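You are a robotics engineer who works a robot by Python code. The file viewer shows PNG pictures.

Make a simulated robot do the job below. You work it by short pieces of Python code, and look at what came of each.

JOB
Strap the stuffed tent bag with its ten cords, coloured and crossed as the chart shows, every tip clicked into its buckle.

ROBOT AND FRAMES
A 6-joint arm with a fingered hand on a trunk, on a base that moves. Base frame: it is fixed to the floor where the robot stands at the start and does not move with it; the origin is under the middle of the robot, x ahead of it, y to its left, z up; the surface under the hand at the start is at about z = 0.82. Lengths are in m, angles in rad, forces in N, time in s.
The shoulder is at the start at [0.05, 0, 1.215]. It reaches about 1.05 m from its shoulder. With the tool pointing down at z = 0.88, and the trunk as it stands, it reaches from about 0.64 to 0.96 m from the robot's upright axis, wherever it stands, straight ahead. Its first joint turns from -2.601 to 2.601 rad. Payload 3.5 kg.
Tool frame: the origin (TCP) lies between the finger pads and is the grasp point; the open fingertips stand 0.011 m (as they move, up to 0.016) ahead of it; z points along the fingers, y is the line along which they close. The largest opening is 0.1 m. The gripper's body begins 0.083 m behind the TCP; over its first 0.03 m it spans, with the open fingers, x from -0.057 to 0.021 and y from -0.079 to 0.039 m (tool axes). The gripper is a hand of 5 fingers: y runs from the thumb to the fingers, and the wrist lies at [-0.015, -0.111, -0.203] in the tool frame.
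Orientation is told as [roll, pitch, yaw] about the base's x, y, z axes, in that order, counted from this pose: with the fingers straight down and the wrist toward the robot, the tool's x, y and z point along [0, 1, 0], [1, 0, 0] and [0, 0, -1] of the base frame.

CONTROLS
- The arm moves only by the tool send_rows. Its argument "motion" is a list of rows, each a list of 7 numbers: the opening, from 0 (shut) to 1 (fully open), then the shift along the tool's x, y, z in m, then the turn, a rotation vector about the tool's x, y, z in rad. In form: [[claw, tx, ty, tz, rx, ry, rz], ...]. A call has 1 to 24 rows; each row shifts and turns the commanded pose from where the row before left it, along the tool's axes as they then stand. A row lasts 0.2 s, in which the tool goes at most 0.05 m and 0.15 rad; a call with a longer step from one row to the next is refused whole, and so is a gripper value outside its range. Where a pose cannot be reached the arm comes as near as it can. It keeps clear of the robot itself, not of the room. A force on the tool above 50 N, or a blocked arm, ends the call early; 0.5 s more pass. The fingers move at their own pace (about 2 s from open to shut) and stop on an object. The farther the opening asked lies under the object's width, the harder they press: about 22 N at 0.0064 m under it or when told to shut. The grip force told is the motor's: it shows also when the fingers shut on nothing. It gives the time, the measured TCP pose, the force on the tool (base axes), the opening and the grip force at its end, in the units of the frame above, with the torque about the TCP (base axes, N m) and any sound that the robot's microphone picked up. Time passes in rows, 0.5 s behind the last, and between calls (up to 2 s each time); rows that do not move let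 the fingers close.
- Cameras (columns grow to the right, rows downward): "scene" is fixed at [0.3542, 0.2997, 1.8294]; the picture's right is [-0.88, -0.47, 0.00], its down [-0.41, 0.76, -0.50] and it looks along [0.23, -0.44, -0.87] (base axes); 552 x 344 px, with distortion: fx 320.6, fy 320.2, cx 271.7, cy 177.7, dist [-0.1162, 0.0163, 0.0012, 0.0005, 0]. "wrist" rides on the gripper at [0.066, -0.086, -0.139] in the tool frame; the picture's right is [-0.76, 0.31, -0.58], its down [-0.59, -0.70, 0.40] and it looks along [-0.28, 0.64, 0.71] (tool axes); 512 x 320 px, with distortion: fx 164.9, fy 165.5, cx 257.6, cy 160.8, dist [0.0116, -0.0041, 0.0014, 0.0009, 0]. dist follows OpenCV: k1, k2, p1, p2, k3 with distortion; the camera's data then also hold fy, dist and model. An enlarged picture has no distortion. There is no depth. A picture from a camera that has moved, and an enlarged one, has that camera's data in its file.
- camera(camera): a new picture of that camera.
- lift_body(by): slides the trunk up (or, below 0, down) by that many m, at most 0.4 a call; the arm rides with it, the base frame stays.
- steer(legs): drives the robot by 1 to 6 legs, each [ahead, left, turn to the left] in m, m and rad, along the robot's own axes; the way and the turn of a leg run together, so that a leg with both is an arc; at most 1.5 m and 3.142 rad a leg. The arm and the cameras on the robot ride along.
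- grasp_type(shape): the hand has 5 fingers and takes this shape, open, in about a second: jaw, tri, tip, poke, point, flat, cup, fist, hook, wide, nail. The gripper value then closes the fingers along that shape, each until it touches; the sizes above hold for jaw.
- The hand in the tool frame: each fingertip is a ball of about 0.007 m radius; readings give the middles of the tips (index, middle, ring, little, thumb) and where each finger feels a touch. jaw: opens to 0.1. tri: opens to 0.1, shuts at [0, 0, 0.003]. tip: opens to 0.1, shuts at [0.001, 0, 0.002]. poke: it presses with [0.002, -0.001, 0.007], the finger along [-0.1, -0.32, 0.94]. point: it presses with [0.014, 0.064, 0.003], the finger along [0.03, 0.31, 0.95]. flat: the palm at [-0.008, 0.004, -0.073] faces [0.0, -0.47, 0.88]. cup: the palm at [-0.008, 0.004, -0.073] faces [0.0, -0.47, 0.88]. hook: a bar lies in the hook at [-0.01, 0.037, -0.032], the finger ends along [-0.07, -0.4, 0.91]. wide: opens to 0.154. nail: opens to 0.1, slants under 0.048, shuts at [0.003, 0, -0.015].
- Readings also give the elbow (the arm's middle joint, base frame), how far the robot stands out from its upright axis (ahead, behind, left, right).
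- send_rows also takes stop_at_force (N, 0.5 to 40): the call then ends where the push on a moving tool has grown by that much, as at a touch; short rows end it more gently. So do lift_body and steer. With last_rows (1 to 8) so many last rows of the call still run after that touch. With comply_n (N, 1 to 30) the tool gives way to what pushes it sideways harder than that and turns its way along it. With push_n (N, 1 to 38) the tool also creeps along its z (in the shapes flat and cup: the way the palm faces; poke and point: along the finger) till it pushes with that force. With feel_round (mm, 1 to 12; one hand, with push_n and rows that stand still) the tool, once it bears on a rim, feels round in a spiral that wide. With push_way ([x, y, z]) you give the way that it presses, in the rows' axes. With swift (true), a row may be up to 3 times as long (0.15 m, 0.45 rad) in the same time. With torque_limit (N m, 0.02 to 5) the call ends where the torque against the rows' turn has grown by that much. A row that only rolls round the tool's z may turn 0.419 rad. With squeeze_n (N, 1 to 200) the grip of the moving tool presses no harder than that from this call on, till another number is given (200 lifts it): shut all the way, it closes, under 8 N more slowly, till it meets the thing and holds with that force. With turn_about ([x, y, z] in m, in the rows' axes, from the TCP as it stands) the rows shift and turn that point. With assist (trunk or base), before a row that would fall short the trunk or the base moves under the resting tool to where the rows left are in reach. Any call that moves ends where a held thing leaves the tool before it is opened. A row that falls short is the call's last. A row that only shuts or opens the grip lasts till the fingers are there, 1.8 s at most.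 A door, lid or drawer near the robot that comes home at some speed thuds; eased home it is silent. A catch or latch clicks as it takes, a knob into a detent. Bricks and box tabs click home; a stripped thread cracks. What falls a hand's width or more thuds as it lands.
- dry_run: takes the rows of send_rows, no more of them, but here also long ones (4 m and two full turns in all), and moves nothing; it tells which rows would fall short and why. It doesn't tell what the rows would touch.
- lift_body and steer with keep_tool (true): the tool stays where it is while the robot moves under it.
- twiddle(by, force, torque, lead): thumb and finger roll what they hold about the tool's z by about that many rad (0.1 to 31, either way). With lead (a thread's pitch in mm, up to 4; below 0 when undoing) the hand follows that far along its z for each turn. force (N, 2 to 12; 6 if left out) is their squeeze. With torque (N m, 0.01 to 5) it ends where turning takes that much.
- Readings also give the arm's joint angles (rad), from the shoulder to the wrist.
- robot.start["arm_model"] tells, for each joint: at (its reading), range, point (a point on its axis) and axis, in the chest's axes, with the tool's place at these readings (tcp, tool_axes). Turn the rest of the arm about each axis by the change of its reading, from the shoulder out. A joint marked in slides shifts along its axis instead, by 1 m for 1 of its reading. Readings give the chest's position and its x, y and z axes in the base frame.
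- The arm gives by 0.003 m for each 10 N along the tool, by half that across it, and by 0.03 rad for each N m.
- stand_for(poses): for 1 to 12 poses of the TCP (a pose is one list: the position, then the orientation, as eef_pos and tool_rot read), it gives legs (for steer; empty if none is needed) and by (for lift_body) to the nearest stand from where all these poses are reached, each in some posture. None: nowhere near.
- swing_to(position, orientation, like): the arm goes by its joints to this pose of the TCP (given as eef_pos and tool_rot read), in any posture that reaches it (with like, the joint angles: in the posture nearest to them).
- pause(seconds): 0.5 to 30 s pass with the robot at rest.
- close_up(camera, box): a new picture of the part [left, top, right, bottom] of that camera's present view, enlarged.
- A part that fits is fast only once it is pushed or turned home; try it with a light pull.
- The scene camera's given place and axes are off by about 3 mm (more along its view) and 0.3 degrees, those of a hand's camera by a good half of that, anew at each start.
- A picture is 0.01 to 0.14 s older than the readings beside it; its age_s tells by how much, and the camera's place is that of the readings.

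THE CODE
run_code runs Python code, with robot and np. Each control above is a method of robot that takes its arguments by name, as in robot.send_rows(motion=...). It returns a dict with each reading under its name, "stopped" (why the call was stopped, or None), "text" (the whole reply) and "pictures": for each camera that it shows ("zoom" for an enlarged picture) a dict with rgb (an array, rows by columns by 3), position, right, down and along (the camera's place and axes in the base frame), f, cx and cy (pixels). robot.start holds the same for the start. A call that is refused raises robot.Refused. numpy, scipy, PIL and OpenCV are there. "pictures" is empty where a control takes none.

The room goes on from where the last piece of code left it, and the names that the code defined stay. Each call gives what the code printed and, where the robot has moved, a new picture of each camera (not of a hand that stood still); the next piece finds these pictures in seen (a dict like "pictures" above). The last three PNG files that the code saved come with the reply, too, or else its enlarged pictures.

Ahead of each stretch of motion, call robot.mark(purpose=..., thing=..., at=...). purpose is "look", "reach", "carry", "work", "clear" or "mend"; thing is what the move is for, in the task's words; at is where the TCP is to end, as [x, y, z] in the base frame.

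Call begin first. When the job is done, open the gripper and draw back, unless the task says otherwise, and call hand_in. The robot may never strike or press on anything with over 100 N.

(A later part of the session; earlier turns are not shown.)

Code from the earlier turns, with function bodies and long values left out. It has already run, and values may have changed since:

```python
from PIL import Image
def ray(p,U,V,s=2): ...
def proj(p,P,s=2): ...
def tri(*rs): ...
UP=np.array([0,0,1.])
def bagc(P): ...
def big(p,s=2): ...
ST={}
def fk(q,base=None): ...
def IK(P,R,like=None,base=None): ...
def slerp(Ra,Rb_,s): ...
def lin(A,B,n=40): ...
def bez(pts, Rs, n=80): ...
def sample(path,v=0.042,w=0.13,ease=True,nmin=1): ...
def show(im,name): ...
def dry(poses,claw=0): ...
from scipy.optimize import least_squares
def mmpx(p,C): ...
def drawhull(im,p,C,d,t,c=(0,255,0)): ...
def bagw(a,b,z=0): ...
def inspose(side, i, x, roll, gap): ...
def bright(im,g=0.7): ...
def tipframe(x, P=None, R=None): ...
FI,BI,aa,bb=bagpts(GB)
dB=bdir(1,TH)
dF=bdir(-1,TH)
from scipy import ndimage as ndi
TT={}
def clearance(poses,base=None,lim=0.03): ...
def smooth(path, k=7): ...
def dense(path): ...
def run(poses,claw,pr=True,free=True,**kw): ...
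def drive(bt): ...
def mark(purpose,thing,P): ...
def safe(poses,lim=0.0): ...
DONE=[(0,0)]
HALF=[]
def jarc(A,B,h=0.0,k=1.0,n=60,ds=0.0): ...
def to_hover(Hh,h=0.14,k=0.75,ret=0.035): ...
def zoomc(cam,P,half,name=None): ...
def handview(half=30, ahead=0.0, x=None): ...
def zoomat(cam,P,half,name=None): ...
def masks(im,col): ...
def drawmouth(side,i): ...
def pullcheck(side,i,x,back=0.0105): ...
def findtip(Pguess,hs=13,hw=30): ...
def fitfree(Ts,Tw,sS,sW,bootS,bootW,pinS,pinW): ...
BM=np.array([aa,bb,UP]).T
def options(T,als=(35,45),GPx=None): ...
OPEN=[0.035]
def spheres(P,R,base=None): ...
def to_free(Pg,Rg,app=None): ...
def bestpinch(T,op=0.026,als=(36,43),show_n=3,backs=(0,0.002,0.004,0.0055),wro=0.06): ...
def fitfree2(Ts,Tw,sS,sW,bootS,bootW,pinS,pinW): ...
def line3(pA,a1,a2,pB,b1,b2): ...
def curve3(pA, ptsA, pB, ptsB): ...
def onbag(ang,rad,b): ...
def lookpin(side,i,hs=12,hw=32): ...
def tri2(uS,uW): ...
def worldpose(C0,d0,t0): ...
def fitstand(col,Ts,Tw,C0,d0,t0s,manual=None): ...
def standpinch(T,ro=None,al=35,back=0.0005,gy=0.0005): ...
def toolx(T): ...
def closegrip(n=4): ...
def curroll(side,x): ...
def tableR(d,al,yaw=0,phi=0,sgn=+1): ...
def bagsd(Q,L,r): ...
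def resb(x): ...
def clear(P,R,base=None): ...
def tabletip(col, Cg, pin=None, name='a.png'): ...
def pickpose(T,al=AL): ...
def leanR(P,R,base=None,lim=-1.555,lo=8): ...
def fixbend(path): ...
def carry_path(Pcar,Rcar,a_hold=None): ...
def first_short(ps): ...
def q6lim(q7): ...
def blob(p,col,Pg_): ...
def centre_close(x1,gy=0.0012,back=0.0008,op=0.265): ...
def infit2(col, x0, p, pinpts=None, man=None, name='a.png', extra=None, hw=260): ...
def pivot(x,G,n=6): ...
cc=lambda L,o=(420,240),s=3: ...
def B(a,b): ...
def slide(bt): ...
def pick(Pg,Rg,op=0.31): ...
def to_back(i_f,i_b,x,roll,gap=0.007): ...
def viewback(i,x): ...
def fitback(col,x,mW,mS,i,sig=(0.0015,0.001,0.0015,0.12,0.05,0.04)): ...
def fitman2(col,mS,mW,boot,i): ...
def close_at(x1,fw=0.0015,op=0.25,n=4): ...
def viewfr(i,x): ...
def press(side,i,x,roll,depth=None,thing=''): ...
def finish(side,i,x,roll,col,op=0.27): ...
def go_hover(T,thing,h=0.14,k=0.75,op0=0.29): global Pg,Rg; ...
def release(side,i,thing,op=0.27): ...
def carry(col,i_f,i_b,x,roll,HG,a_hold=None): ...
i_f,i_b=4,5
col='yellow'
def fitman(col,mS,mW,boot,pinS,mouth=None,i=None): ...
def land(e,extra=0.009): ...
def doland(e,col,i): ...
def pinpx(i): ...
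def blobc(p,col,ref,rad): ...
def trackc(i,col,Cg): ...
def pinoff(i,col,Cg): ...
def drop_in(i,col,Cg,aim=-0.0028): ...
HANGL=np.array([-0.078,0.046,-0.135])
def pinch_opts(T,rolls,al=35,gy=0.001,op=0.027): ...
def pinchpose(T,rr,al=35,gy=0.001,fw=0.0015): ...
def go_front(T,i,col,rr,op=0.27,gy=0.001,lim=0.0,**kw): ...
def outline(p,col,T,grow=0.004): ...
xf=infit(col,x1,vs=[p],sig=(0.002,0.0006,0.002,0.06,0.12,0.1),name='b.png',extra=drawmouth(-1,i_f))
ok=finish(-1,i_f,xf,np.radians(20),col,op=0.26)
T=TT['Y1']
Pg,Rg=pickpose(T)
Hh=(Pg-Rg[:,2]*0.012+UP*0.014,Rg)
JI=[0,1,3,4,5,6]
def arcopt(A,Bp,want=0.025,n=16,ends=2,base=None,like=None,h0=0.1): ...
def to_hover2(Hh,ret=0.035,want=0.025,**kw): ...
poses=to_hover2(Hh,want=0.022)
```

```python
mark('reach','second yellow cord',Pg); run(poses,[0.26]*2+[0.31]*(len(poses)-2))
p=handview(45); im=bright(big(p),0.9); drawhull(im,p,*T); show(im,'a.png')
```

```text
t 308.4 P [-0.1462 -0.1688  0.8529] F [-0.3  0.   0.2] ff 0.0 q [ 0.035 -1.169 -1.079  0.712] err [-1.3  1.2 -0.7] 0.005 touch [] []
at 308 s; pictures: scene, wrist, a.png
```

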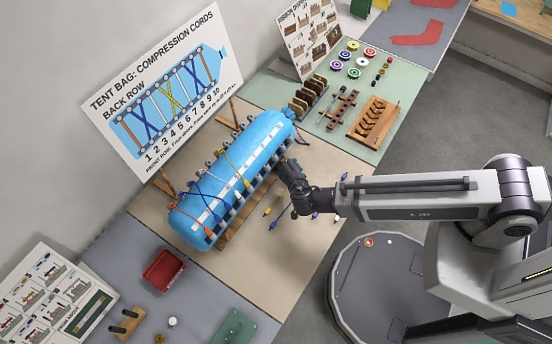

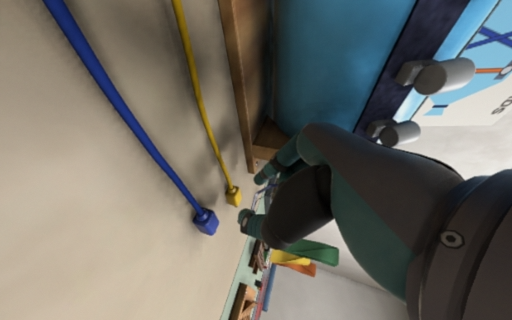

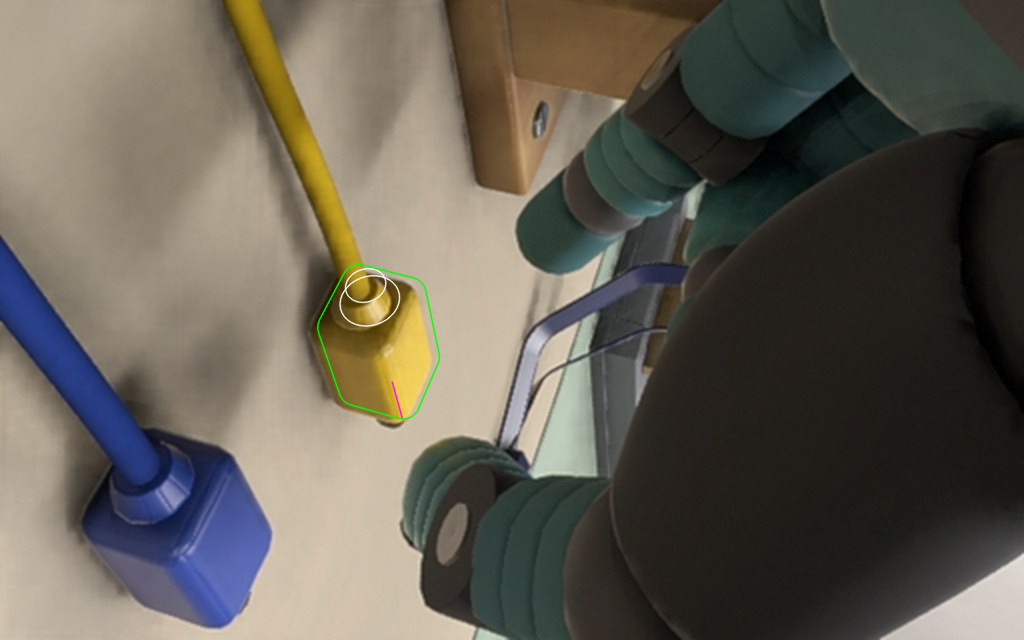

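```python
r=pick(Pg,Rg,op=0.27)
x0=toolx(T); t=r['touch']; x0[1]=(t[0][1]+t[4][1])/2; print(x0[:3]*1000,np.degrees(x0[3:]))
p=handview(30); im=bright(big(p),0.8); im2=im.copy(); drawhull(im2,p,*tipframe(x0)); show(np.hstack([im[100:600,250:750],im2[100:600,250:750]]),'a.png')
```

```text
t 311.7 P [-0.1454 -0.1786  0.8336] F [ 0.   -0.17  0.11] ff 21.4 q [ 0.04  -1.194 -1.047  0.744] err [-0.   0.5  1.7] 0.003 touch [True, False, False, False, True] []
([0.0022, 0.0132, 0.004], [0.0011, -0.0012, 0.0023]) [0.0021, 0.017, 0.0031] [0.0012, -0.0063, 0.0022]
[2.9303 6.     5.2259] [50.1338  0.0189  0.0573]
at 312 s; pictures: scene, wrist, a.png
```

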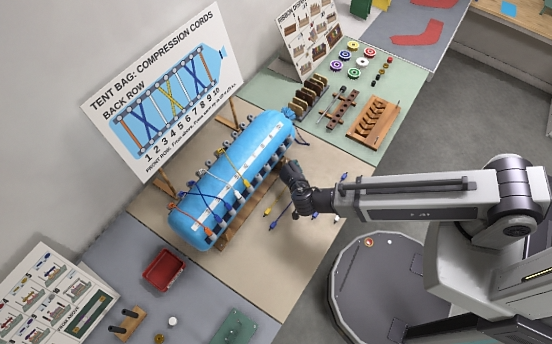

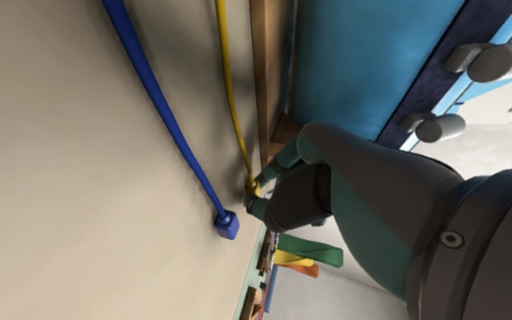

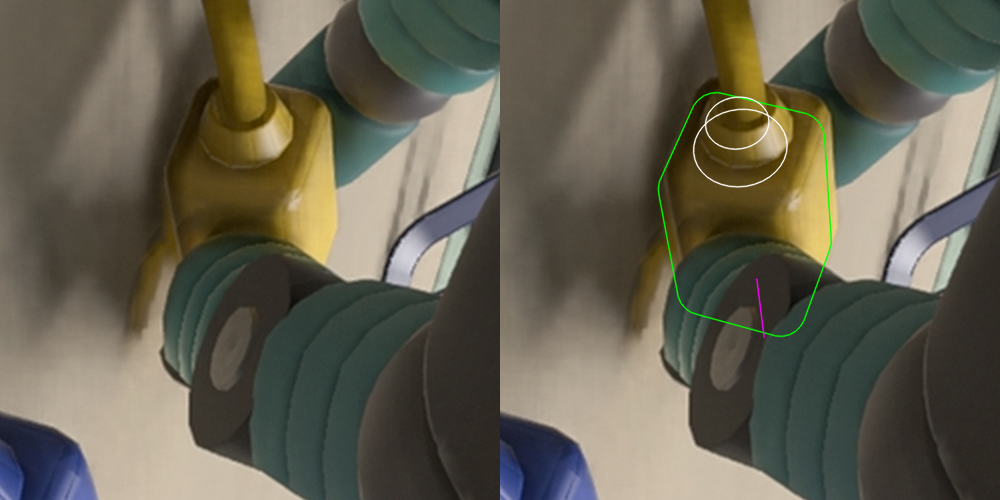

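```python
xh=np.array([0.0024,0.0066,0.0044,np.radians(49),np.radians(3),0]); i_f,i_b=5,4; col='yellow'; roll=np.radians(10)
def plan_carry(i_f,i_b,x,roll,HG,pts,s0=0.15,s1=0.85,rollc=None,up=0.016):
    Ppre,Rpre=inspose(1,i_b,x,roll if rollc is None else rollc,0.009); Pcar=FI[i_f]-BM@HG+UP*up-aa*0.003
    Rcar=leanR(Pcar,Rpre,lim=-1.52); P0,Rc=ST['cmd']; J=jarc((P0,Rc),(Pcar,Rcar),n=80); q1=bagc(Pcar)
    Bz=bez([P0]+[bagw(*p) for p in pts]+[bagw(q1[0]-0.05,q1[1],q1[2]+0.012),Pcar],[(0,Rc)],n=80); ss=np.clip((np.linspace(0,1,80)-s0)/(s1-s0),0,1)
    return sample(smooth(dense(fixbend([(Bz[i][0],J[int(round(ss[i]*79))][1]) for i in range(80)])),3),v=0.04,w=0.14)
print(IK(*inspose(1,i_b,xh,roll,-0.0195),like=np.array([0,1.55,0,0.3,0.7,-1.5,-1.3])).round(3))
HG=HANGL+np.array([0,0.004,0])
poses=plan_carry(i_f,i_b,xh,roll,HG,[(-0.17,-0.17,0.92),(-0.18,-0.12,1.06),(-0.16,-0.08,1.15)],rollc=np.radians(18)); OPEN[0]=0.022
print(safe(poses,0)); print([tuple(bagc(P).round(3).tolist()) for P,R in poses])
```

```text
[-0.004  1.517  0.     0.314  0.714 -1.507 -1.27 ]
lean 11.0
n 20 bad [] min [ 1.119  0.005 -1.179 -1.637 -1.288] max [ 1.79   0.183  0.791 -1.062  0.721] maxstep 0.17
clear {'table': (20, 'itip', 0), 'bag': (28, 'iknuck', 0), 'buckle': (17, 'iknuck', 2)}
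True
[(-0.15, -0.176, 0.851), (-0.157, -0.169, 0.888), (-0.162, -0.16, 0.924), (-0.164, -0.151, 0.954), (-0.164, -0.142, 0.984), (-0.162, -0.133, 1.009), (-0.158, -0.124, 1.034), (-0.153, -0.116, 1.055), (-0.146, -0.109, 1.072), (-0.137, -0.102, 1.088), (-0.128, -0.096, 1.099), (-0.118, -0.092, 1.109), (-0.107, -0.087, 1.116), (-0.095, -0.084, 1.122), (-0.084, -0.081, 1.126), (-0.072, -0.079, 1.128), (-0.06, -0.077, 1.129), (-0.042, -0.075, 1.129), (-0.015, -0.073, 1.125), (-0.003, -0.073, 1.123)]
at 312 s; pictures: scene, wrist
```

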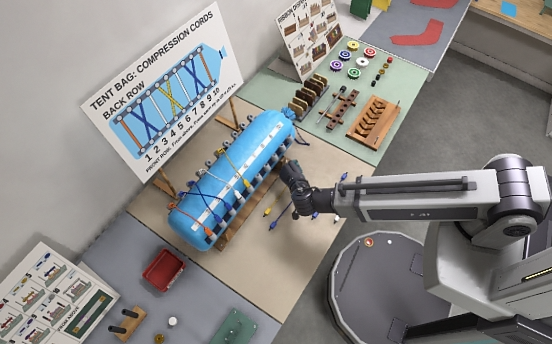

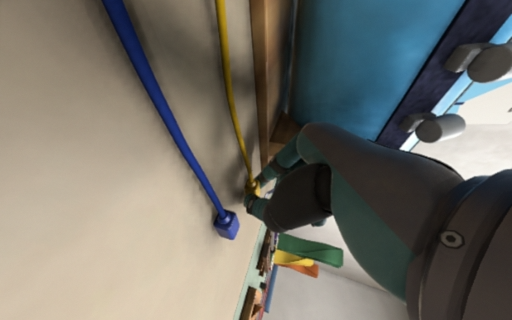

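```python
def slow_end(poses,k=4,n=7):
    seg=poses[-k:]; c=np.r_[0,np.cumsum([np.linalg.norm(a[0]-b[0]) for a,b in zip(seg[:-1],seg[1:])])]; out=[]
    for s in np.sin(np.linspace(0,1,n+1)[1:]*np.pi/2)*c[-1]:
        i=min(np.searchsorted(c,s,side='right')-1,len(seg)-2); f=min(1,(s-c[i])/(c[i+1]-c[i])); out.append((seg[i][0]+(seg[i+1][0]-seg[i][0])*f,slerp(seg[i][1],seg[i+1][1],f)))
    return poses[:-k+1]+out
poses=slow_end(poses,4,7); print(len(poses))
if safe(poses,0):
    mark('carry','yellow cord over the bag, free pin to front buckle 6',poses[-1][0]); r=run(poses,0); print(r['touch'][0],r['touch'][4])
    Cg=FI[i_f]+UP*0.04
    for k in range(3):
        r=robot.pause(seconds=0.5); e,C=pinoff(i_f,col,Cg); print(r['time_s'],r['fingertips'][4])
    Ts,Tw=lookpin(-1,i_f,hs=14,hw=36)
```

```text
24
n 24 bad [] min [ 1.119  0.005 -1.179 -1.637 -1.288] max [ 1.79   0.183  0.791 -1.062  0.721] maxstep 0.17
clear {'table': (20, 'itip', 0), 'bag': (28, 'iknuck', 0), 'buckle': (17, 'iknuck', 2)}
t 316.9 P [-0.0029 -0.0712  1.1234] F [ 0.2  0.  -0.7] ff 22.2 q [ 0.185  0.787 -1.517 -1.283] err [0.5 1.7 0.3] 0.004 touch [True, False, False, False, True] []
[0.0005, 0.0136, 0.0023] [0.0002, -0.0006, 0.004]
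pin-mouth [-15.3  -2.7  27.7]
317.5 [-0.0004, -0.0063, 0.0031]
pin-mouth [-11.8  -4.2  24.7]
319.1 [-0.0004, -0.0063, 0.0031]
pin-mouth [-10.4  -4.6  26.1]
320.6 [0.0008, -0.0063, 0.0028]
at 322 s; pictures: scene, wrist, a.png
```

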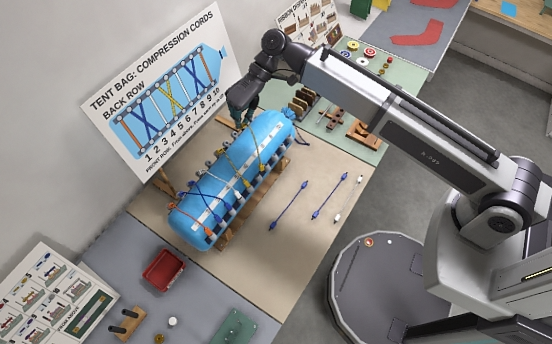

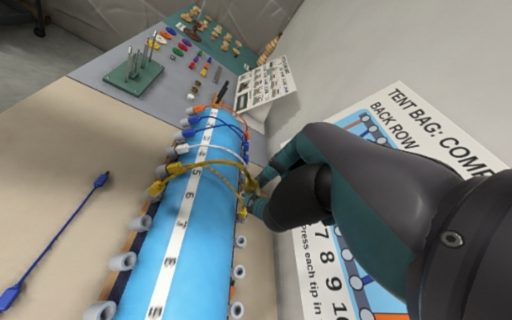

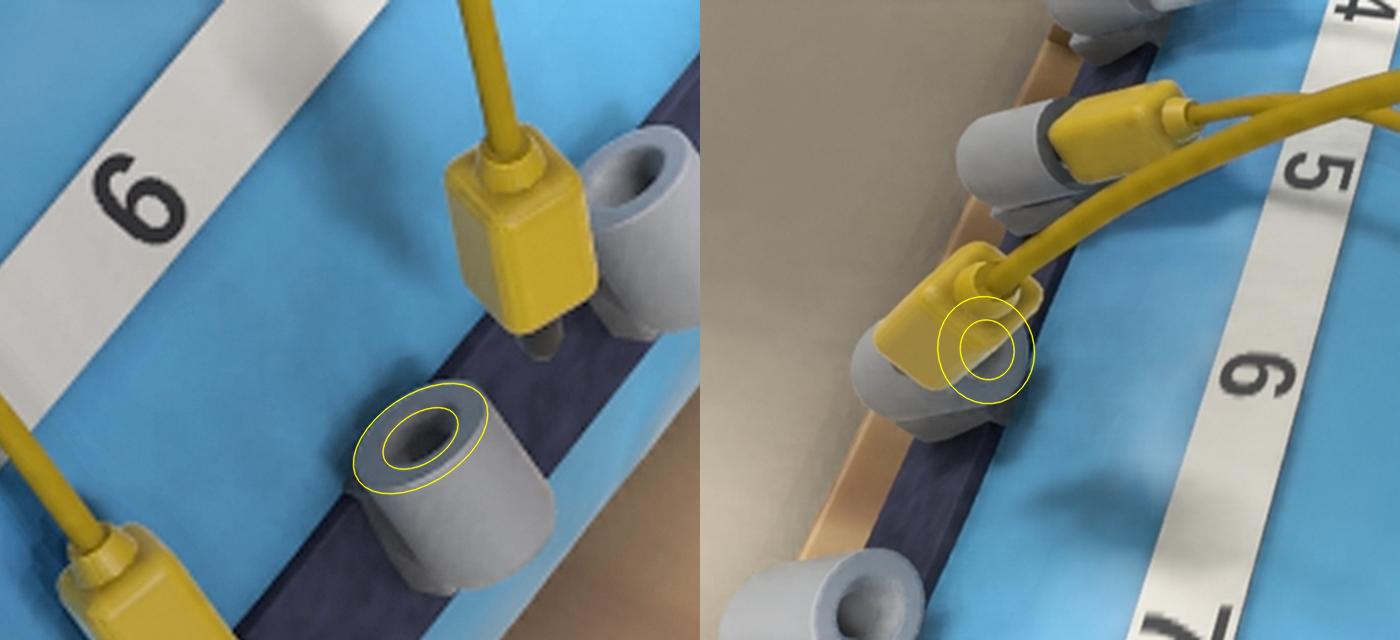

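```python
T,e2=fitman('yellow',[(445,185),(452,165),(485,143),(522,124),(540,135),(575,168),(586,205),(593,245),(598,285),(560,315),(525,334),(505,328),(465,282),(452,235)],
 [(873,340),(885,315),(920,282),(955,252),(975,241),(995,245),(1038,285),(1042,305),(1010,335),(975,365),(938,390),(905,375)],((509,150),(995,280)),(545,358),mouth=None,i=i_f)
print('C',((T[0]-FI[i_f])@BM*1000).round(1))
a,b=Ts,Tw; us=blobc(a,col,proj(a,T[0]),0.02/mmpx(a,T[0])); uw=blobc(b,col,proj(b,T[0]),0.02/mmpx(b,T[0])); print('blob',((tri(ray(a,*us),ray(b,*uw))[0]-FI[i_f])@BM*1000).round(1))
C=trackc(i_f,col,T[0]); print('now',((C-FI[i_f])@BM*1000).round(1))
```

```text
res mm 0.18 C [-0.0855 -0.0372  1.0095] d [-0.1338  0.0439 -0.99  ] t [-0.9084  0.3938  0.1402] off [ 0. -0. -0. -0.]
mouth [0. 0. 0.] pin-mouth [-10.5 -13.1  13.1] pin px [544.1545 350.2295] hang [-0.086  0.036 -0.138]
C [ -7.2 -14.2  37.4]
blob [ -7.7 -14.3  38.7]
now [ -5.3 -15.2  36.6]
at 325 s; pictures: a.png
```

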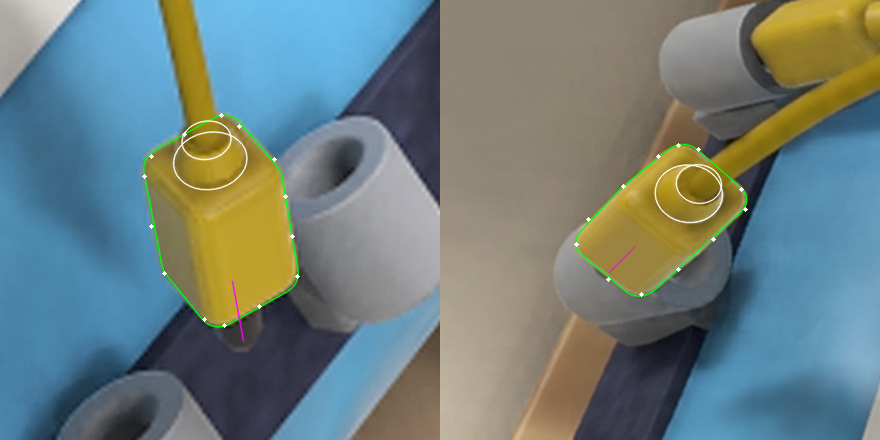

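```python
def blobc(p,col,ref,rad):
    im=big(p); m,_=masks(im,col); rr=0.0034/mmpx(p,FI[i_f]+UP*0.03); mm=ndi.binary_fill_holes(m); mm=ndi.distance_transform_edt(~(ndi.distance_transform_edt(mm)>rr))<=rr
    lab,n=ndi.label(mm); cs=np.array(ndi.center_of_mass(mm,lab,range(1,n+1)))[:,::-1]; return cs[np.linalg.norm(cs-ref,axis=1).argmin()]
def shift_pin(i,col,Cg,aim=-0.0028,hh=0.009):
    e,C=pinoff(i,col,Cg); P0,Rc=ST['cmd']; dv=BM@np.array([aim-e[0],-e[1],hh-e[2]])
    if np.linalg.norm(dv)>0.04: print('too far'); return None
    n=7 if np.linalg.norm(dv)>0.008 else 5
    ps=[(P0+dv*(1-np.cos(np.pi*s))/2,Rc) for s in np.linspace(0,1,n+1)[1:]]
    mark('carry','free %s pin into the funnel of front buckle %d'%(col,i+1),ps[-1][0]-UP*0.018); run(ps,0); return C+dv
DH=BM@np.array([-0.12,0.06,-0.991])
Cg=shift_pin(i_f,col,C)
for k in range(2):
    r=robot.pause(seconds=0.5); e,C=pinoff(i_f,col,Cg); print(r['time_s'],r['fingertips'][4])
Ts,Tw=lookpin(-1,i_f,hs=14,hw=36)
```

```text
pin-mouth [ -6.5 -15.1  10.8]
t 329.0 P [-0.0001 -0.0581  1.1214] F [ 0.  -0.3 -0.3] ff 21.8 q [ 0.187  0.784 -1.497 -1.271] err [-0.8 -0.8  0. ] 0.002 touch [True, False, False, False, True] []
pin-mouth [-2.9 -2.7  9.1]
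329.7 [0.0008, -0.0063, 0.0028]
pin-mouth [-6.2  2.8 12.1]
331.5 [0.0008, -0.0071, 0.002]
at 332 s; pictures: scene, wrist, a.png
```

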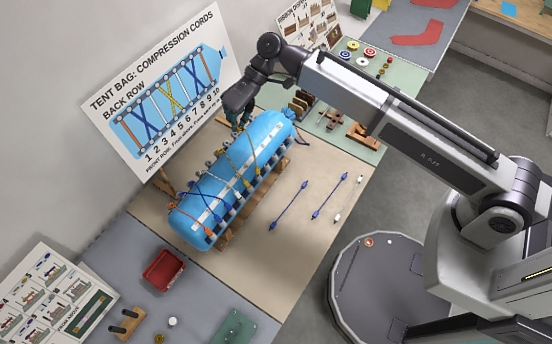

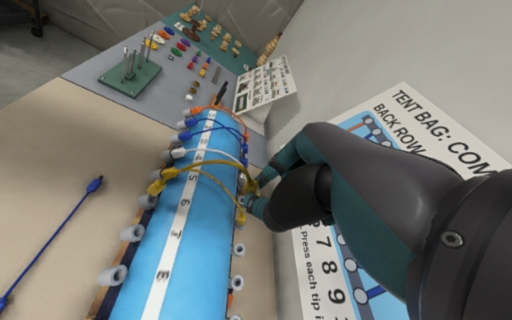

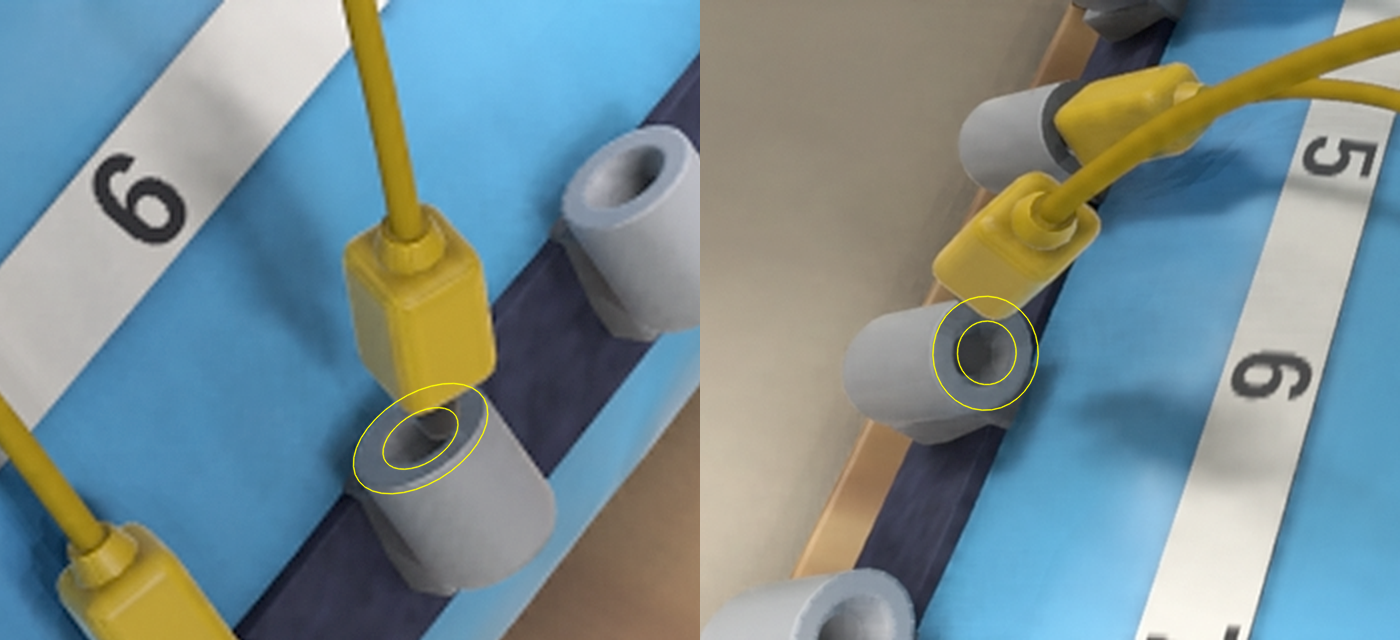

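```python
def calm(i,col,Cg,n=8):
    e0,C=pinoff(i,col,Cg); t0=None
    for k in range(n):
        r=robot.pause(seconds=0.5); e,C=pinoff(i,col,C); print(r['time_s'])
        if np.linalg.norm(e-e0)<0.0007: return e,C
        e0=e
    return None,C
e,C=calm(i_f,col,Cg)
if e is not None: drop_in(i_f,col,C,aim=-0.003)
Ts,Tw=lookpin(-1,i_f,hs=14,hw=36)
```

```text
pin-mouth [-6.2  2.8 12.2]
pin-mouth [-6.3  2.9 12.1]
332.0
pin-mouth [-6.3  2.9 12.2]
t 334.4 P [ 0.0065 -0.0607  1.0983] F [ 0.3 -0.3 -0.1] ff 22.3 q [ 0.19   0.787 -1.477 -1.297] err [ 0.9 -0.3 -1.4] 0.001 touch [True, False, False, False, True] []
at 335 s; pictures: scene, wrist, a.png
```

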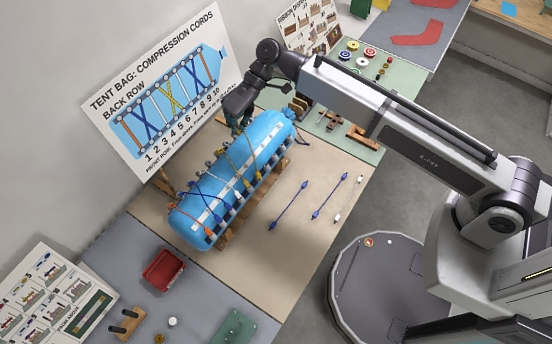

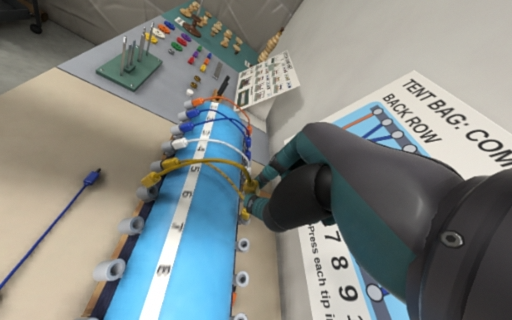

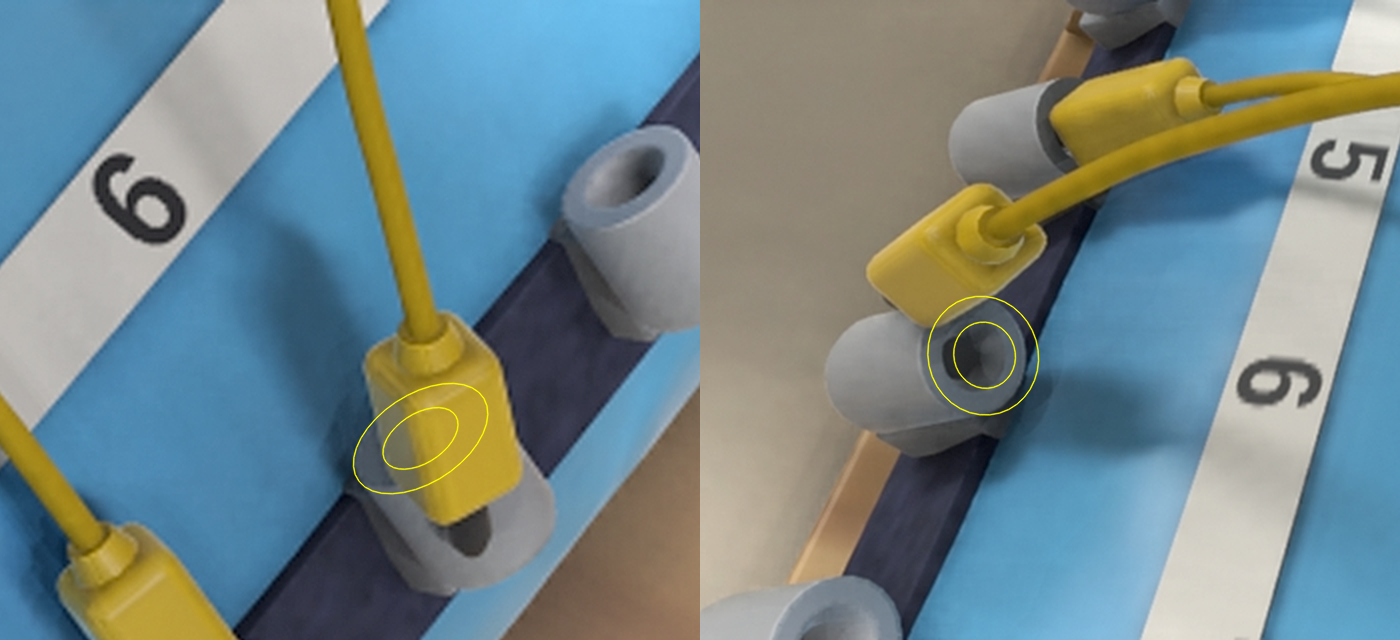

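```python
Ts,Tw=lookpin(-1,i_f,hs=14,hw=36); im=np.array(Image.open('a.png')); show(im,'b.png')
e,C=pinoff(i_f,col,FI[i_f]+UP*0.02-aa*0.012); print(((C-FI[i_f])@BM*1000).round(1),((C-ST['P'])@BM*1000).round(1))
T,e2=fitman('yellow',[(365,368),(370,352),(400,333),(445,310),(462,320),(495,350),(507,390),(516,440),(521,478),(485,505),(448,525),(430,518),(388,465),(374,420)],
 [(867,272),(878,250),(915,220),(950,195),(972,184),(992,186),(1040,228),(1046,248),(1010,278),(970,305),(928,326),(900,312)],((425,335),(1003,225)),(473,555),mouth=((421,438),(980,358)),i=i_f)
print(ST['r']['touch'],ST['r']['fingertips'][0],ST['r']['fingertips'][4])
```

```text
pin-mouth [-11.6   6.   -4.7]
[-9.1  4.7 20.3] [ -93.3   42.3 -106.7]
res mm 0.19 C [-0.0874 -0.0185  0.9919] d [-0.239   0.1418 -0.9606] t [-0.9024  0.3328  0.2737] off [1.  0.1 0.5 0. ]
mouth [-0.2 -0.4 -0.6] pin-mouth [-14.9   8.4  -3.1] pin px [482.1929 555.1706] hang [-0.099  0.046 -0.131]
[[0.0011, 0.0116, 0.0029], None, None, None, [0.0015, -0.0024, 0.0021]] [0.0006, 0.0162, 0.003] [0.0008, -0.0071, 0.002]
at 335 s; pictures: b.png, a.png
```

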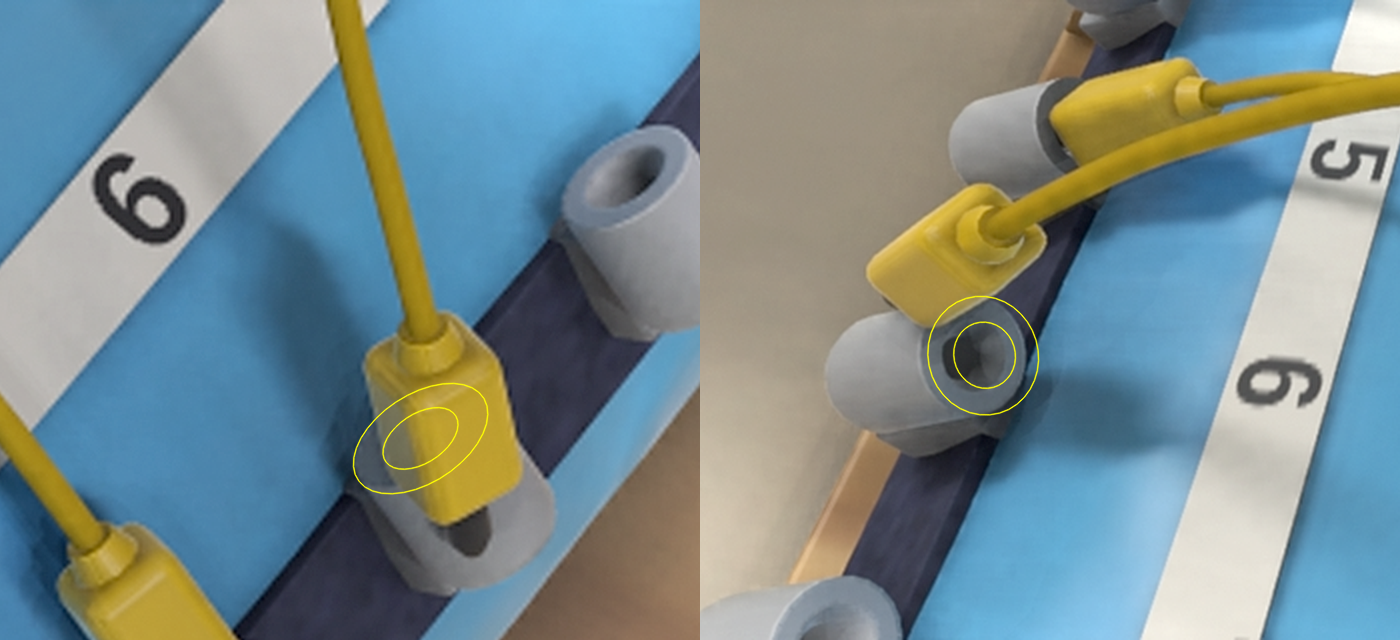

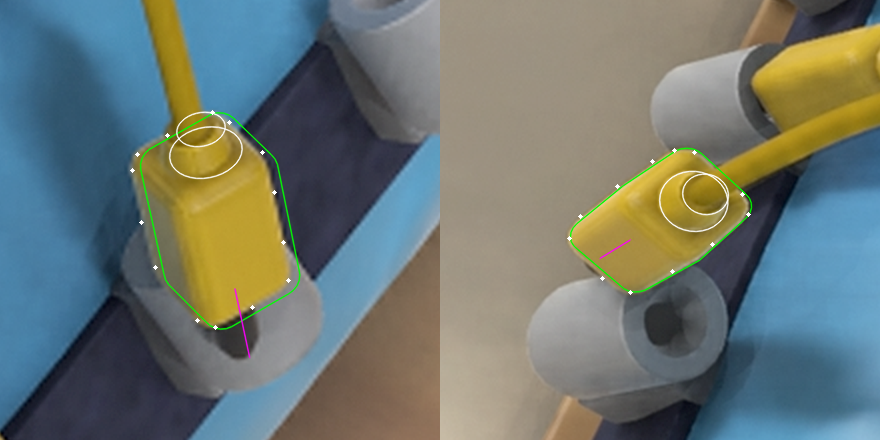

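```python
for dt in(0.62,0.75,0.87,0.55,0.68):
    r=robot.pause(seconds=dt); C=trackc(i_f,col,C); print(r['time_s'],((C-FI[i_f])@BM*1000).round(1),r['fingertips'][0],r['fingertips'][4])
show(np.zeros((8,8,3),np.uint8),'a.png')
```

```text
335.2 [-9.1  4.7 20.2] [0.0006, 0.0162, 0.003] [0.0008, -0.0071, 0.002]
336.0 [-9.1  4.7 20.3] [0.0006, 0.0162, 0.003] [0.0008, -0.0071, 0.002]
336.9 [-9.1  4.7 20.3] [0.0006, 0.0162, 0.003] [0.0008, -0.0071, 0.002]
337.5 [-9.1  4.7 20.3] [0.0006, 0.0162, 0.003] [0.0008, -0.0071, 0.002]
338.2 [-9.1  4.7 20.3] [0.0006, 0.0162, 0.003] [0.0008, -0.0071, 0.002]
at 338 s; pictures: scene, wrist, a.png
```

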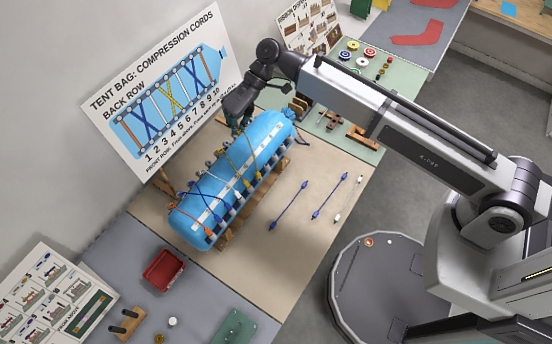

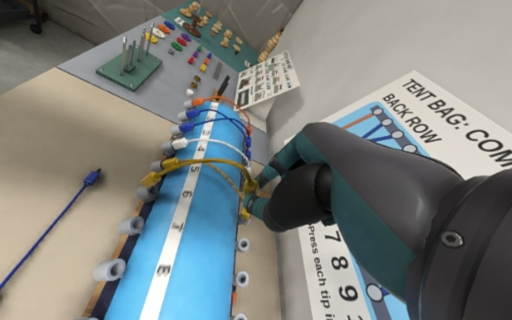

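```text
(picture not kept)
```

```python
P0,Rc=ST['cmd']; tg=bagw(0.0045,-0.0585,1.1168); dv=(tg-P0)@BM; print(dv)
poses=[(P0+BM@np.array([dv[0]*s,dv[1]*s,dv[2]*z]),Rc) for s,z in((0,0.1),(0.2,0.3),(0.5,0.52),(0.8,0.72),(1,0.87),(1,0.96),(1,1))]
def quick_drop(i,col,h):
    P0,Rc=ST['cmd']; ps=[(P0-UP*(h+0.003),Rc),(P0-UP*(h+0.0075),Rc),(P0-UP*(h+0.009)+aa*0.001,Rc)]
    mark('carry','free %s pin into the funnel of front buckle %d'%(col,i+1),ps[-1][0]); return run(ps,0)
def over(e): return -0.0042<e[0]<0.0008 and abs(e[1])<0.0022 and 0.001<e[2]<0.0085
if safe(poses,0):
    mark('mend','free yellow pin back above front buckle 6',poses[-1][0]); r=run(poses,0)
    C=FI[i_f]+UP*0.031
    for k in range(5):
        r=robot.pause(seconds=0.5); e,C=pinoff(i_f,col,C); print(r['time_s'],r['fingertips'][0],r['fingertips'][4])
    Ts,Tw=lookpin(-1,i_f,hs=14,hw=36)
```

```text
[-0.0014  0.0021  0.0177]
n 7 bad [] min [ 1.674  0.189  0.785 -1.496 -1.296] max [ 1.698  0.189  0.787 -1.481 -1.277] maxstep 0.01
clear {}
t 339.7 P [ 0.0044 -0.0586  1.118 ] F [-0.2 -0.1 -0.2] ff 22.0 q [ 0.19   0.784 -1.492 -1.276] err [-0.1 -0.   1.2] 0.001 touch [True, False, False, False, True] []
pin-mouth [-4.   4.1  8.9]
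340.4 [0.0006, 0.0162, 0.003] [0.0008, -0.0071, 0.002]
pin-mouth [-4.   4.1  8.9]
340.9 [0.0006, 0.0162, 0.003] [0.0008, -0.0071, 0.002]
pin-mouth [-4.   4.1  8.9]
341.4 [0.0006, 0.0162, 0.003] [0.0008, -0.0071, 0.002]
pin-mouth [-4.   4.1  8.9]
341.9 [0.0006, 0.0162, 0.003] [0.0008, -0.0071, 0.002]
pin-mouth [-4.   4.2  8.9]
342.5 [0.0006, 0.0162, 0.003] [0.0008, -0.0071, 0.002]
at 342 s; pictures: scene, wrist, a.png
```

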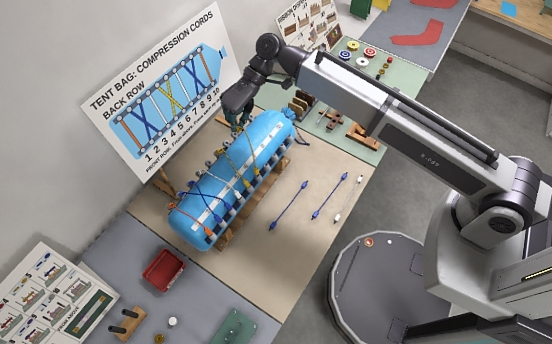

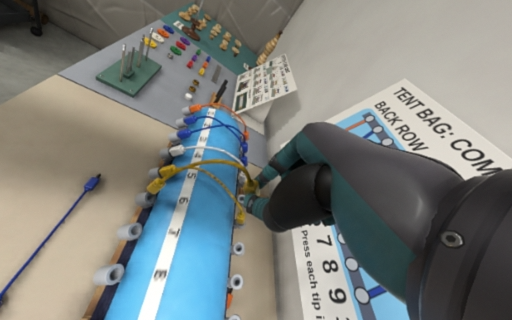

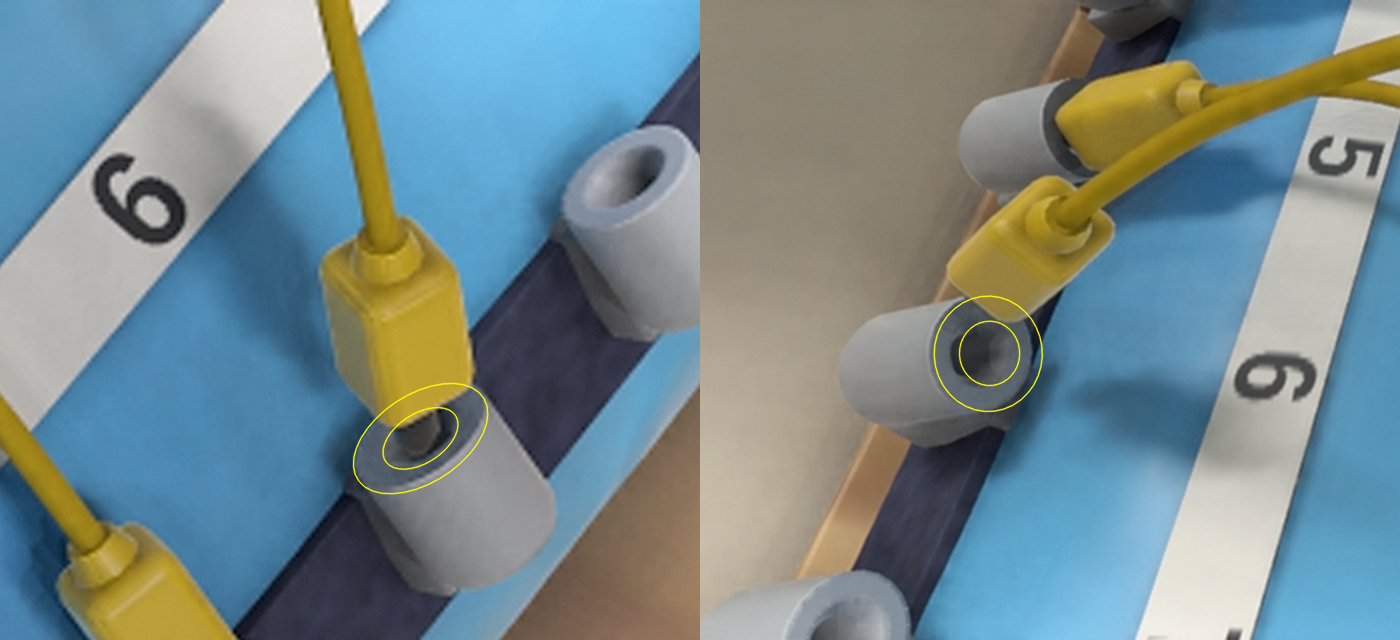

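```python
T,e2=fitman('yellow',[(320,278),(326,258),(360,237),(400,216),(415,222),(450,258),(461,290),(468,335),(474,380),(440,405),(403,427),(385,420),(342,372),(328,325)],
 [(947,270),(958,248),(995,214),(1030,186),(1050,176),(1068,180),(1110,218),(1114,240),(1085,268),(1050,297),(1015,321),(985,310)],((385,243),(1072,212)),(420,458),mouth=((421,438),(986,354)),i=i_f)
print(((T[0]-FI[i_f])@BM*1000).round(1),((C-FI[i_f])@BM*1000).round(1))
```

```text
res mm 0.19 C [-0.0793 -0.0202  1.005 ] d [-0.1368  0.0709 -0.9881] t [-0.9036  0.3998  0.1538] off [ 0.5  0.1  0.3 -0. ]
mouth [-0.2 -0.2 -0.2] pin-mouth [-4.1  4.7  8.9] pin px [424.9688 445.4719] hang [-0.087  0.04  -0.136]
[-1.   2.8 32.9] [-1.5  2.9 34. ]
at 342 s; pictures: a.png
```

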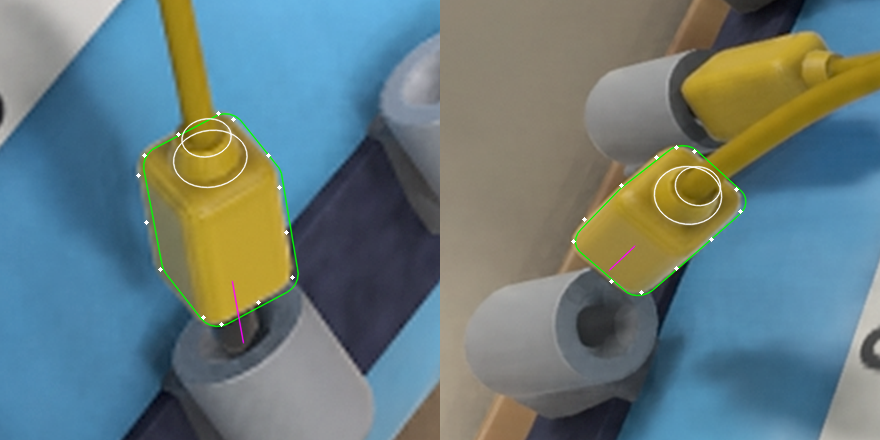

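```python
DH=BM@np.array([-0.125,0.07,-0.99])
def nudge_drop(i,col,C,tries=2):
    for k in range(tries+1):
        e,C=pinoff(i,col,C)
        if over(e): quick_drop(i,col,e[2]); return True
        if k==tries: return False
        P0,Rc=ST['cmd']; dv=BM@np.array([-0.0017-e[0],-e[1],0.0052-e[2]]); L=np.linalg.norm(dv)
        if L>0.04: return False
        n=4 if L<0.008 else 7
        mark('carry','free %s pin into the funnel of front buckle %d'%(col,i+1),P0+dv-UP*0.014)
        run([(P0+dv*(1-np.cos(np.pi*s))/2,Rc) for s in np.linspace(0,1,n+1)[1:]],0,free=False); C=C+dv
        robot.pause(seconds=0.5)
print(nudge_drop(i_f,col,C))
Ts,Tw=lookpin(-1,i_f,hs=14,hw=36)
```

```text
pin-mouth [-4.2  4.4  8.9]
t 343.5 P [ 0.0077 -0.0623  1.1143] F [ 0.4 -0.3 -1. ] ff 22.3 q [ 0.192  0.785 -1.492 -1.285] err [0.9 0.5 0.7] 0.0 touch [True, False, False, False, True] []
pin-mouth [-2.5  1.7  5.5]
t 345.0 P [ 0.0093 -0.0633  1.1005] F [0.  0.4 0.1] ff 21.3 q [ 0.192  0.787 -1.48  -1.3  ] err [ 1.4 -0.5  1.4] 0.0 touch [True, False, False, False, True] []
True
at 345 s; pictures: scene, wrist, a.png
```

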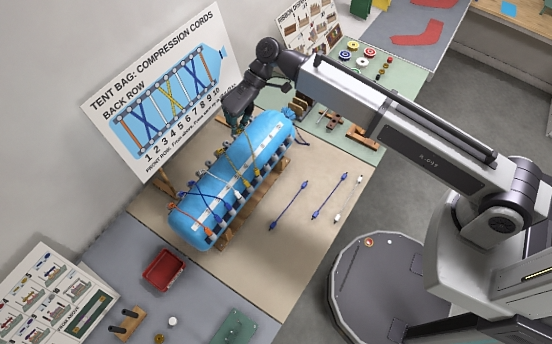

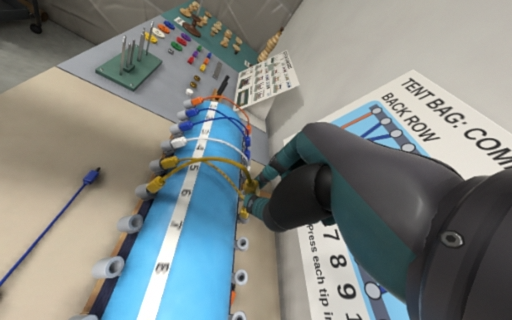

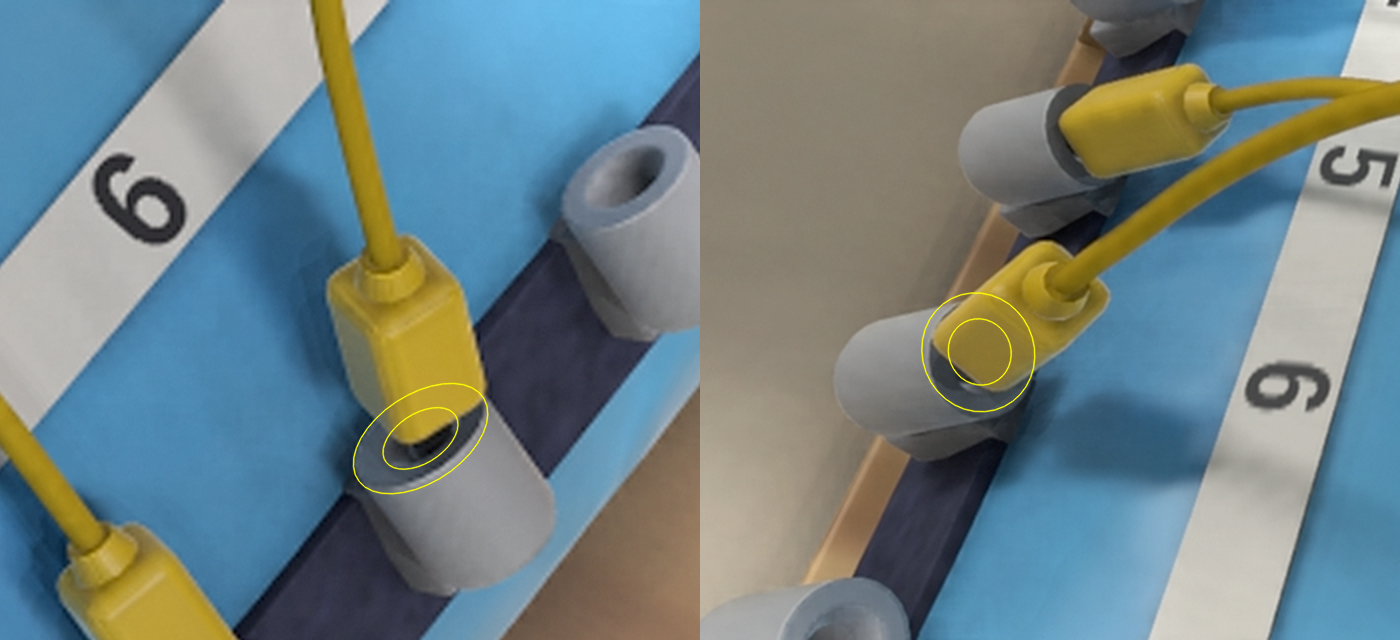

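```python
def to_back_x(i_f,i_b,x,roll,gap=0.007):
    Ppre,Rpre=inspose(1,i_b,x,roll,gap); P0,Rc=ST['cmd']; q0=bagc(P0); q1=bagc(Ppre)
    path=bez([P0,bagw(0.045,q0[1]*0.7+q1[1]*0.3,1.08),bagw(0.06,q0[1]*0.07+q1[1]*0.93,1.045),Ppre-dB*0.01,Ppre],[(0,Rc),(0.9,Rpre)])
    poses=sample(path,v=0.02,w=0.1); b0=FI[i_f]-dF*(0.0245-0.008+0.016)
    print('chord',[float(round(np.linalg.norm(tipframe(x,P,R)[0]-tipframe(x,P,R)[1]*0.016-b0),3)) for P,R in poses]); return poses
t=ST['r']['touch']; print(t); xh=np.array([0.0024,0.0052,0.0044,np.radians(49),np.radians(0),0]); roll=np.radians(9); OPEN[0]=0.016
poses=to_back_x(i_f,i_b,xh,roll); print(dry(poses+[inspose(1,i_b,xh,roll,g) for g in(0,-0.007,-0.014,-0.0195)]))
if safe(poses,0):
    mark('carry','yellow tip to back buckle 5',poses[-1][0]); r=run(poses,0); viewback(i_b,xh)
```

```text
[[0.0015, 0.0124, 0.0026], None, None, None, [0.001, -0.002, 0.0027]]
chord [0.127, 0.124, 0.122, 0.121, 0.121, 0.122, 0.123, 0.125, 0.126]
every row is in reach
n 9 bad [] min [ 1.54   0.201  0.749 -1.549 -1.298] max [ 1.665  0.303  0.785 -1.484 -1.286] maxstep 0.03
clear {'bag': (15, 'ttip', 8), 'buckle': (24, 'itip', 8), 'blocks': (12, 'ttip', 8), 'cords': (5, 'tIP', 8)}
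t 347.2 P [0.0658 0.0172 1.0019] F [-0.5 -0.2 -0.1] ff 22.0 q [ 0.304  0.749 -1.541 -1.299] err [ 0.8 -0.  -0.9] 0.003 touch [True, False, False, False, True] []
304 122; 375 155; [-6.5  0.1  0. ] [0.0005, 0.0125, 0.0026] [0.0005, -0.002, 0.003]
at 347 s; pictures: scene, wrist, a.png
```

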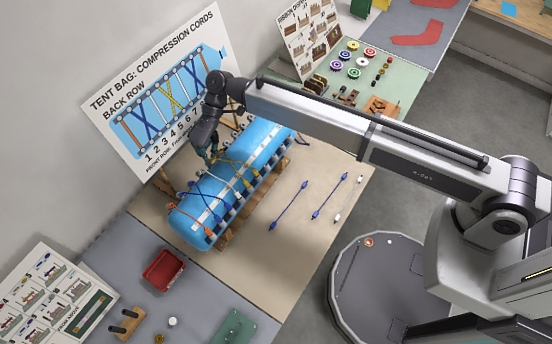

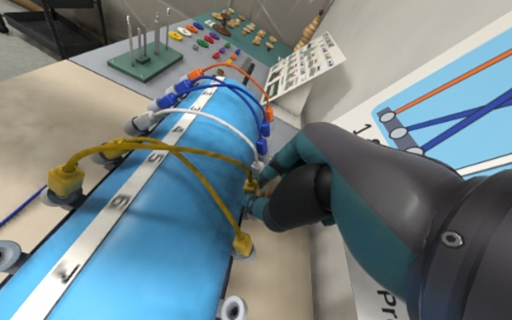

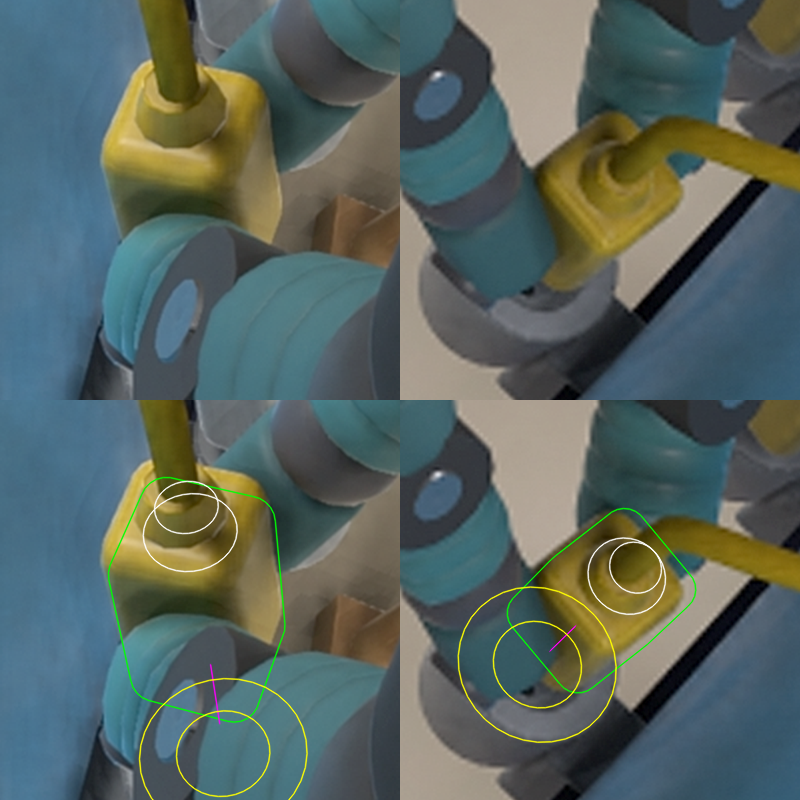

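```python
xh[1]=0.0057
ok=finish(1,i_b,xh,roll,'yellow',op=0.285); print(ok, ST['r']['fingertips'][0],ST['r']['fingertips'][4])
Ts,Tw=lookpin(-1,i_f,hs=14,hw=40)
```

```text
clear {'bag': (9, 'ttip', 0), 'buckle': (4, 'itip', 0), 'blocks': (-3, 'tIP', 0), 'cords': (2, 'tIP', 0)}
t 349.5 P [0.0767 0.0178 0.9851] F [-5.7  -0.77 10.57] ff 21.5 q [ 0.318  0.752 -1.532 -1.323] err [-1.4  1.3  5.3] 0.01 touch [True, False, False, False, True] ['heard: snap']
pin [14.1  1.3  1.3] F [-12.    0.4  -1.3]
pull: pin [11.1 -2.2  0.9] F [ 5.9 -1.5 -1.8] None
t 352.9 P [0.0715 0.0184 0.9865] F [ 0.79  0.22 -0.73] ff 0.0 q [ 0.312  0.749 -1.532 -1.319] err [-0.7  1.9 -3.3] 0.008 touch [False, False, False, False, True] []
True [-0.0005, 0.0251, 0.0034] [0.0004, -0.02, 0.0019]
at 353 s; pictures: scene, wrist, a.png
```

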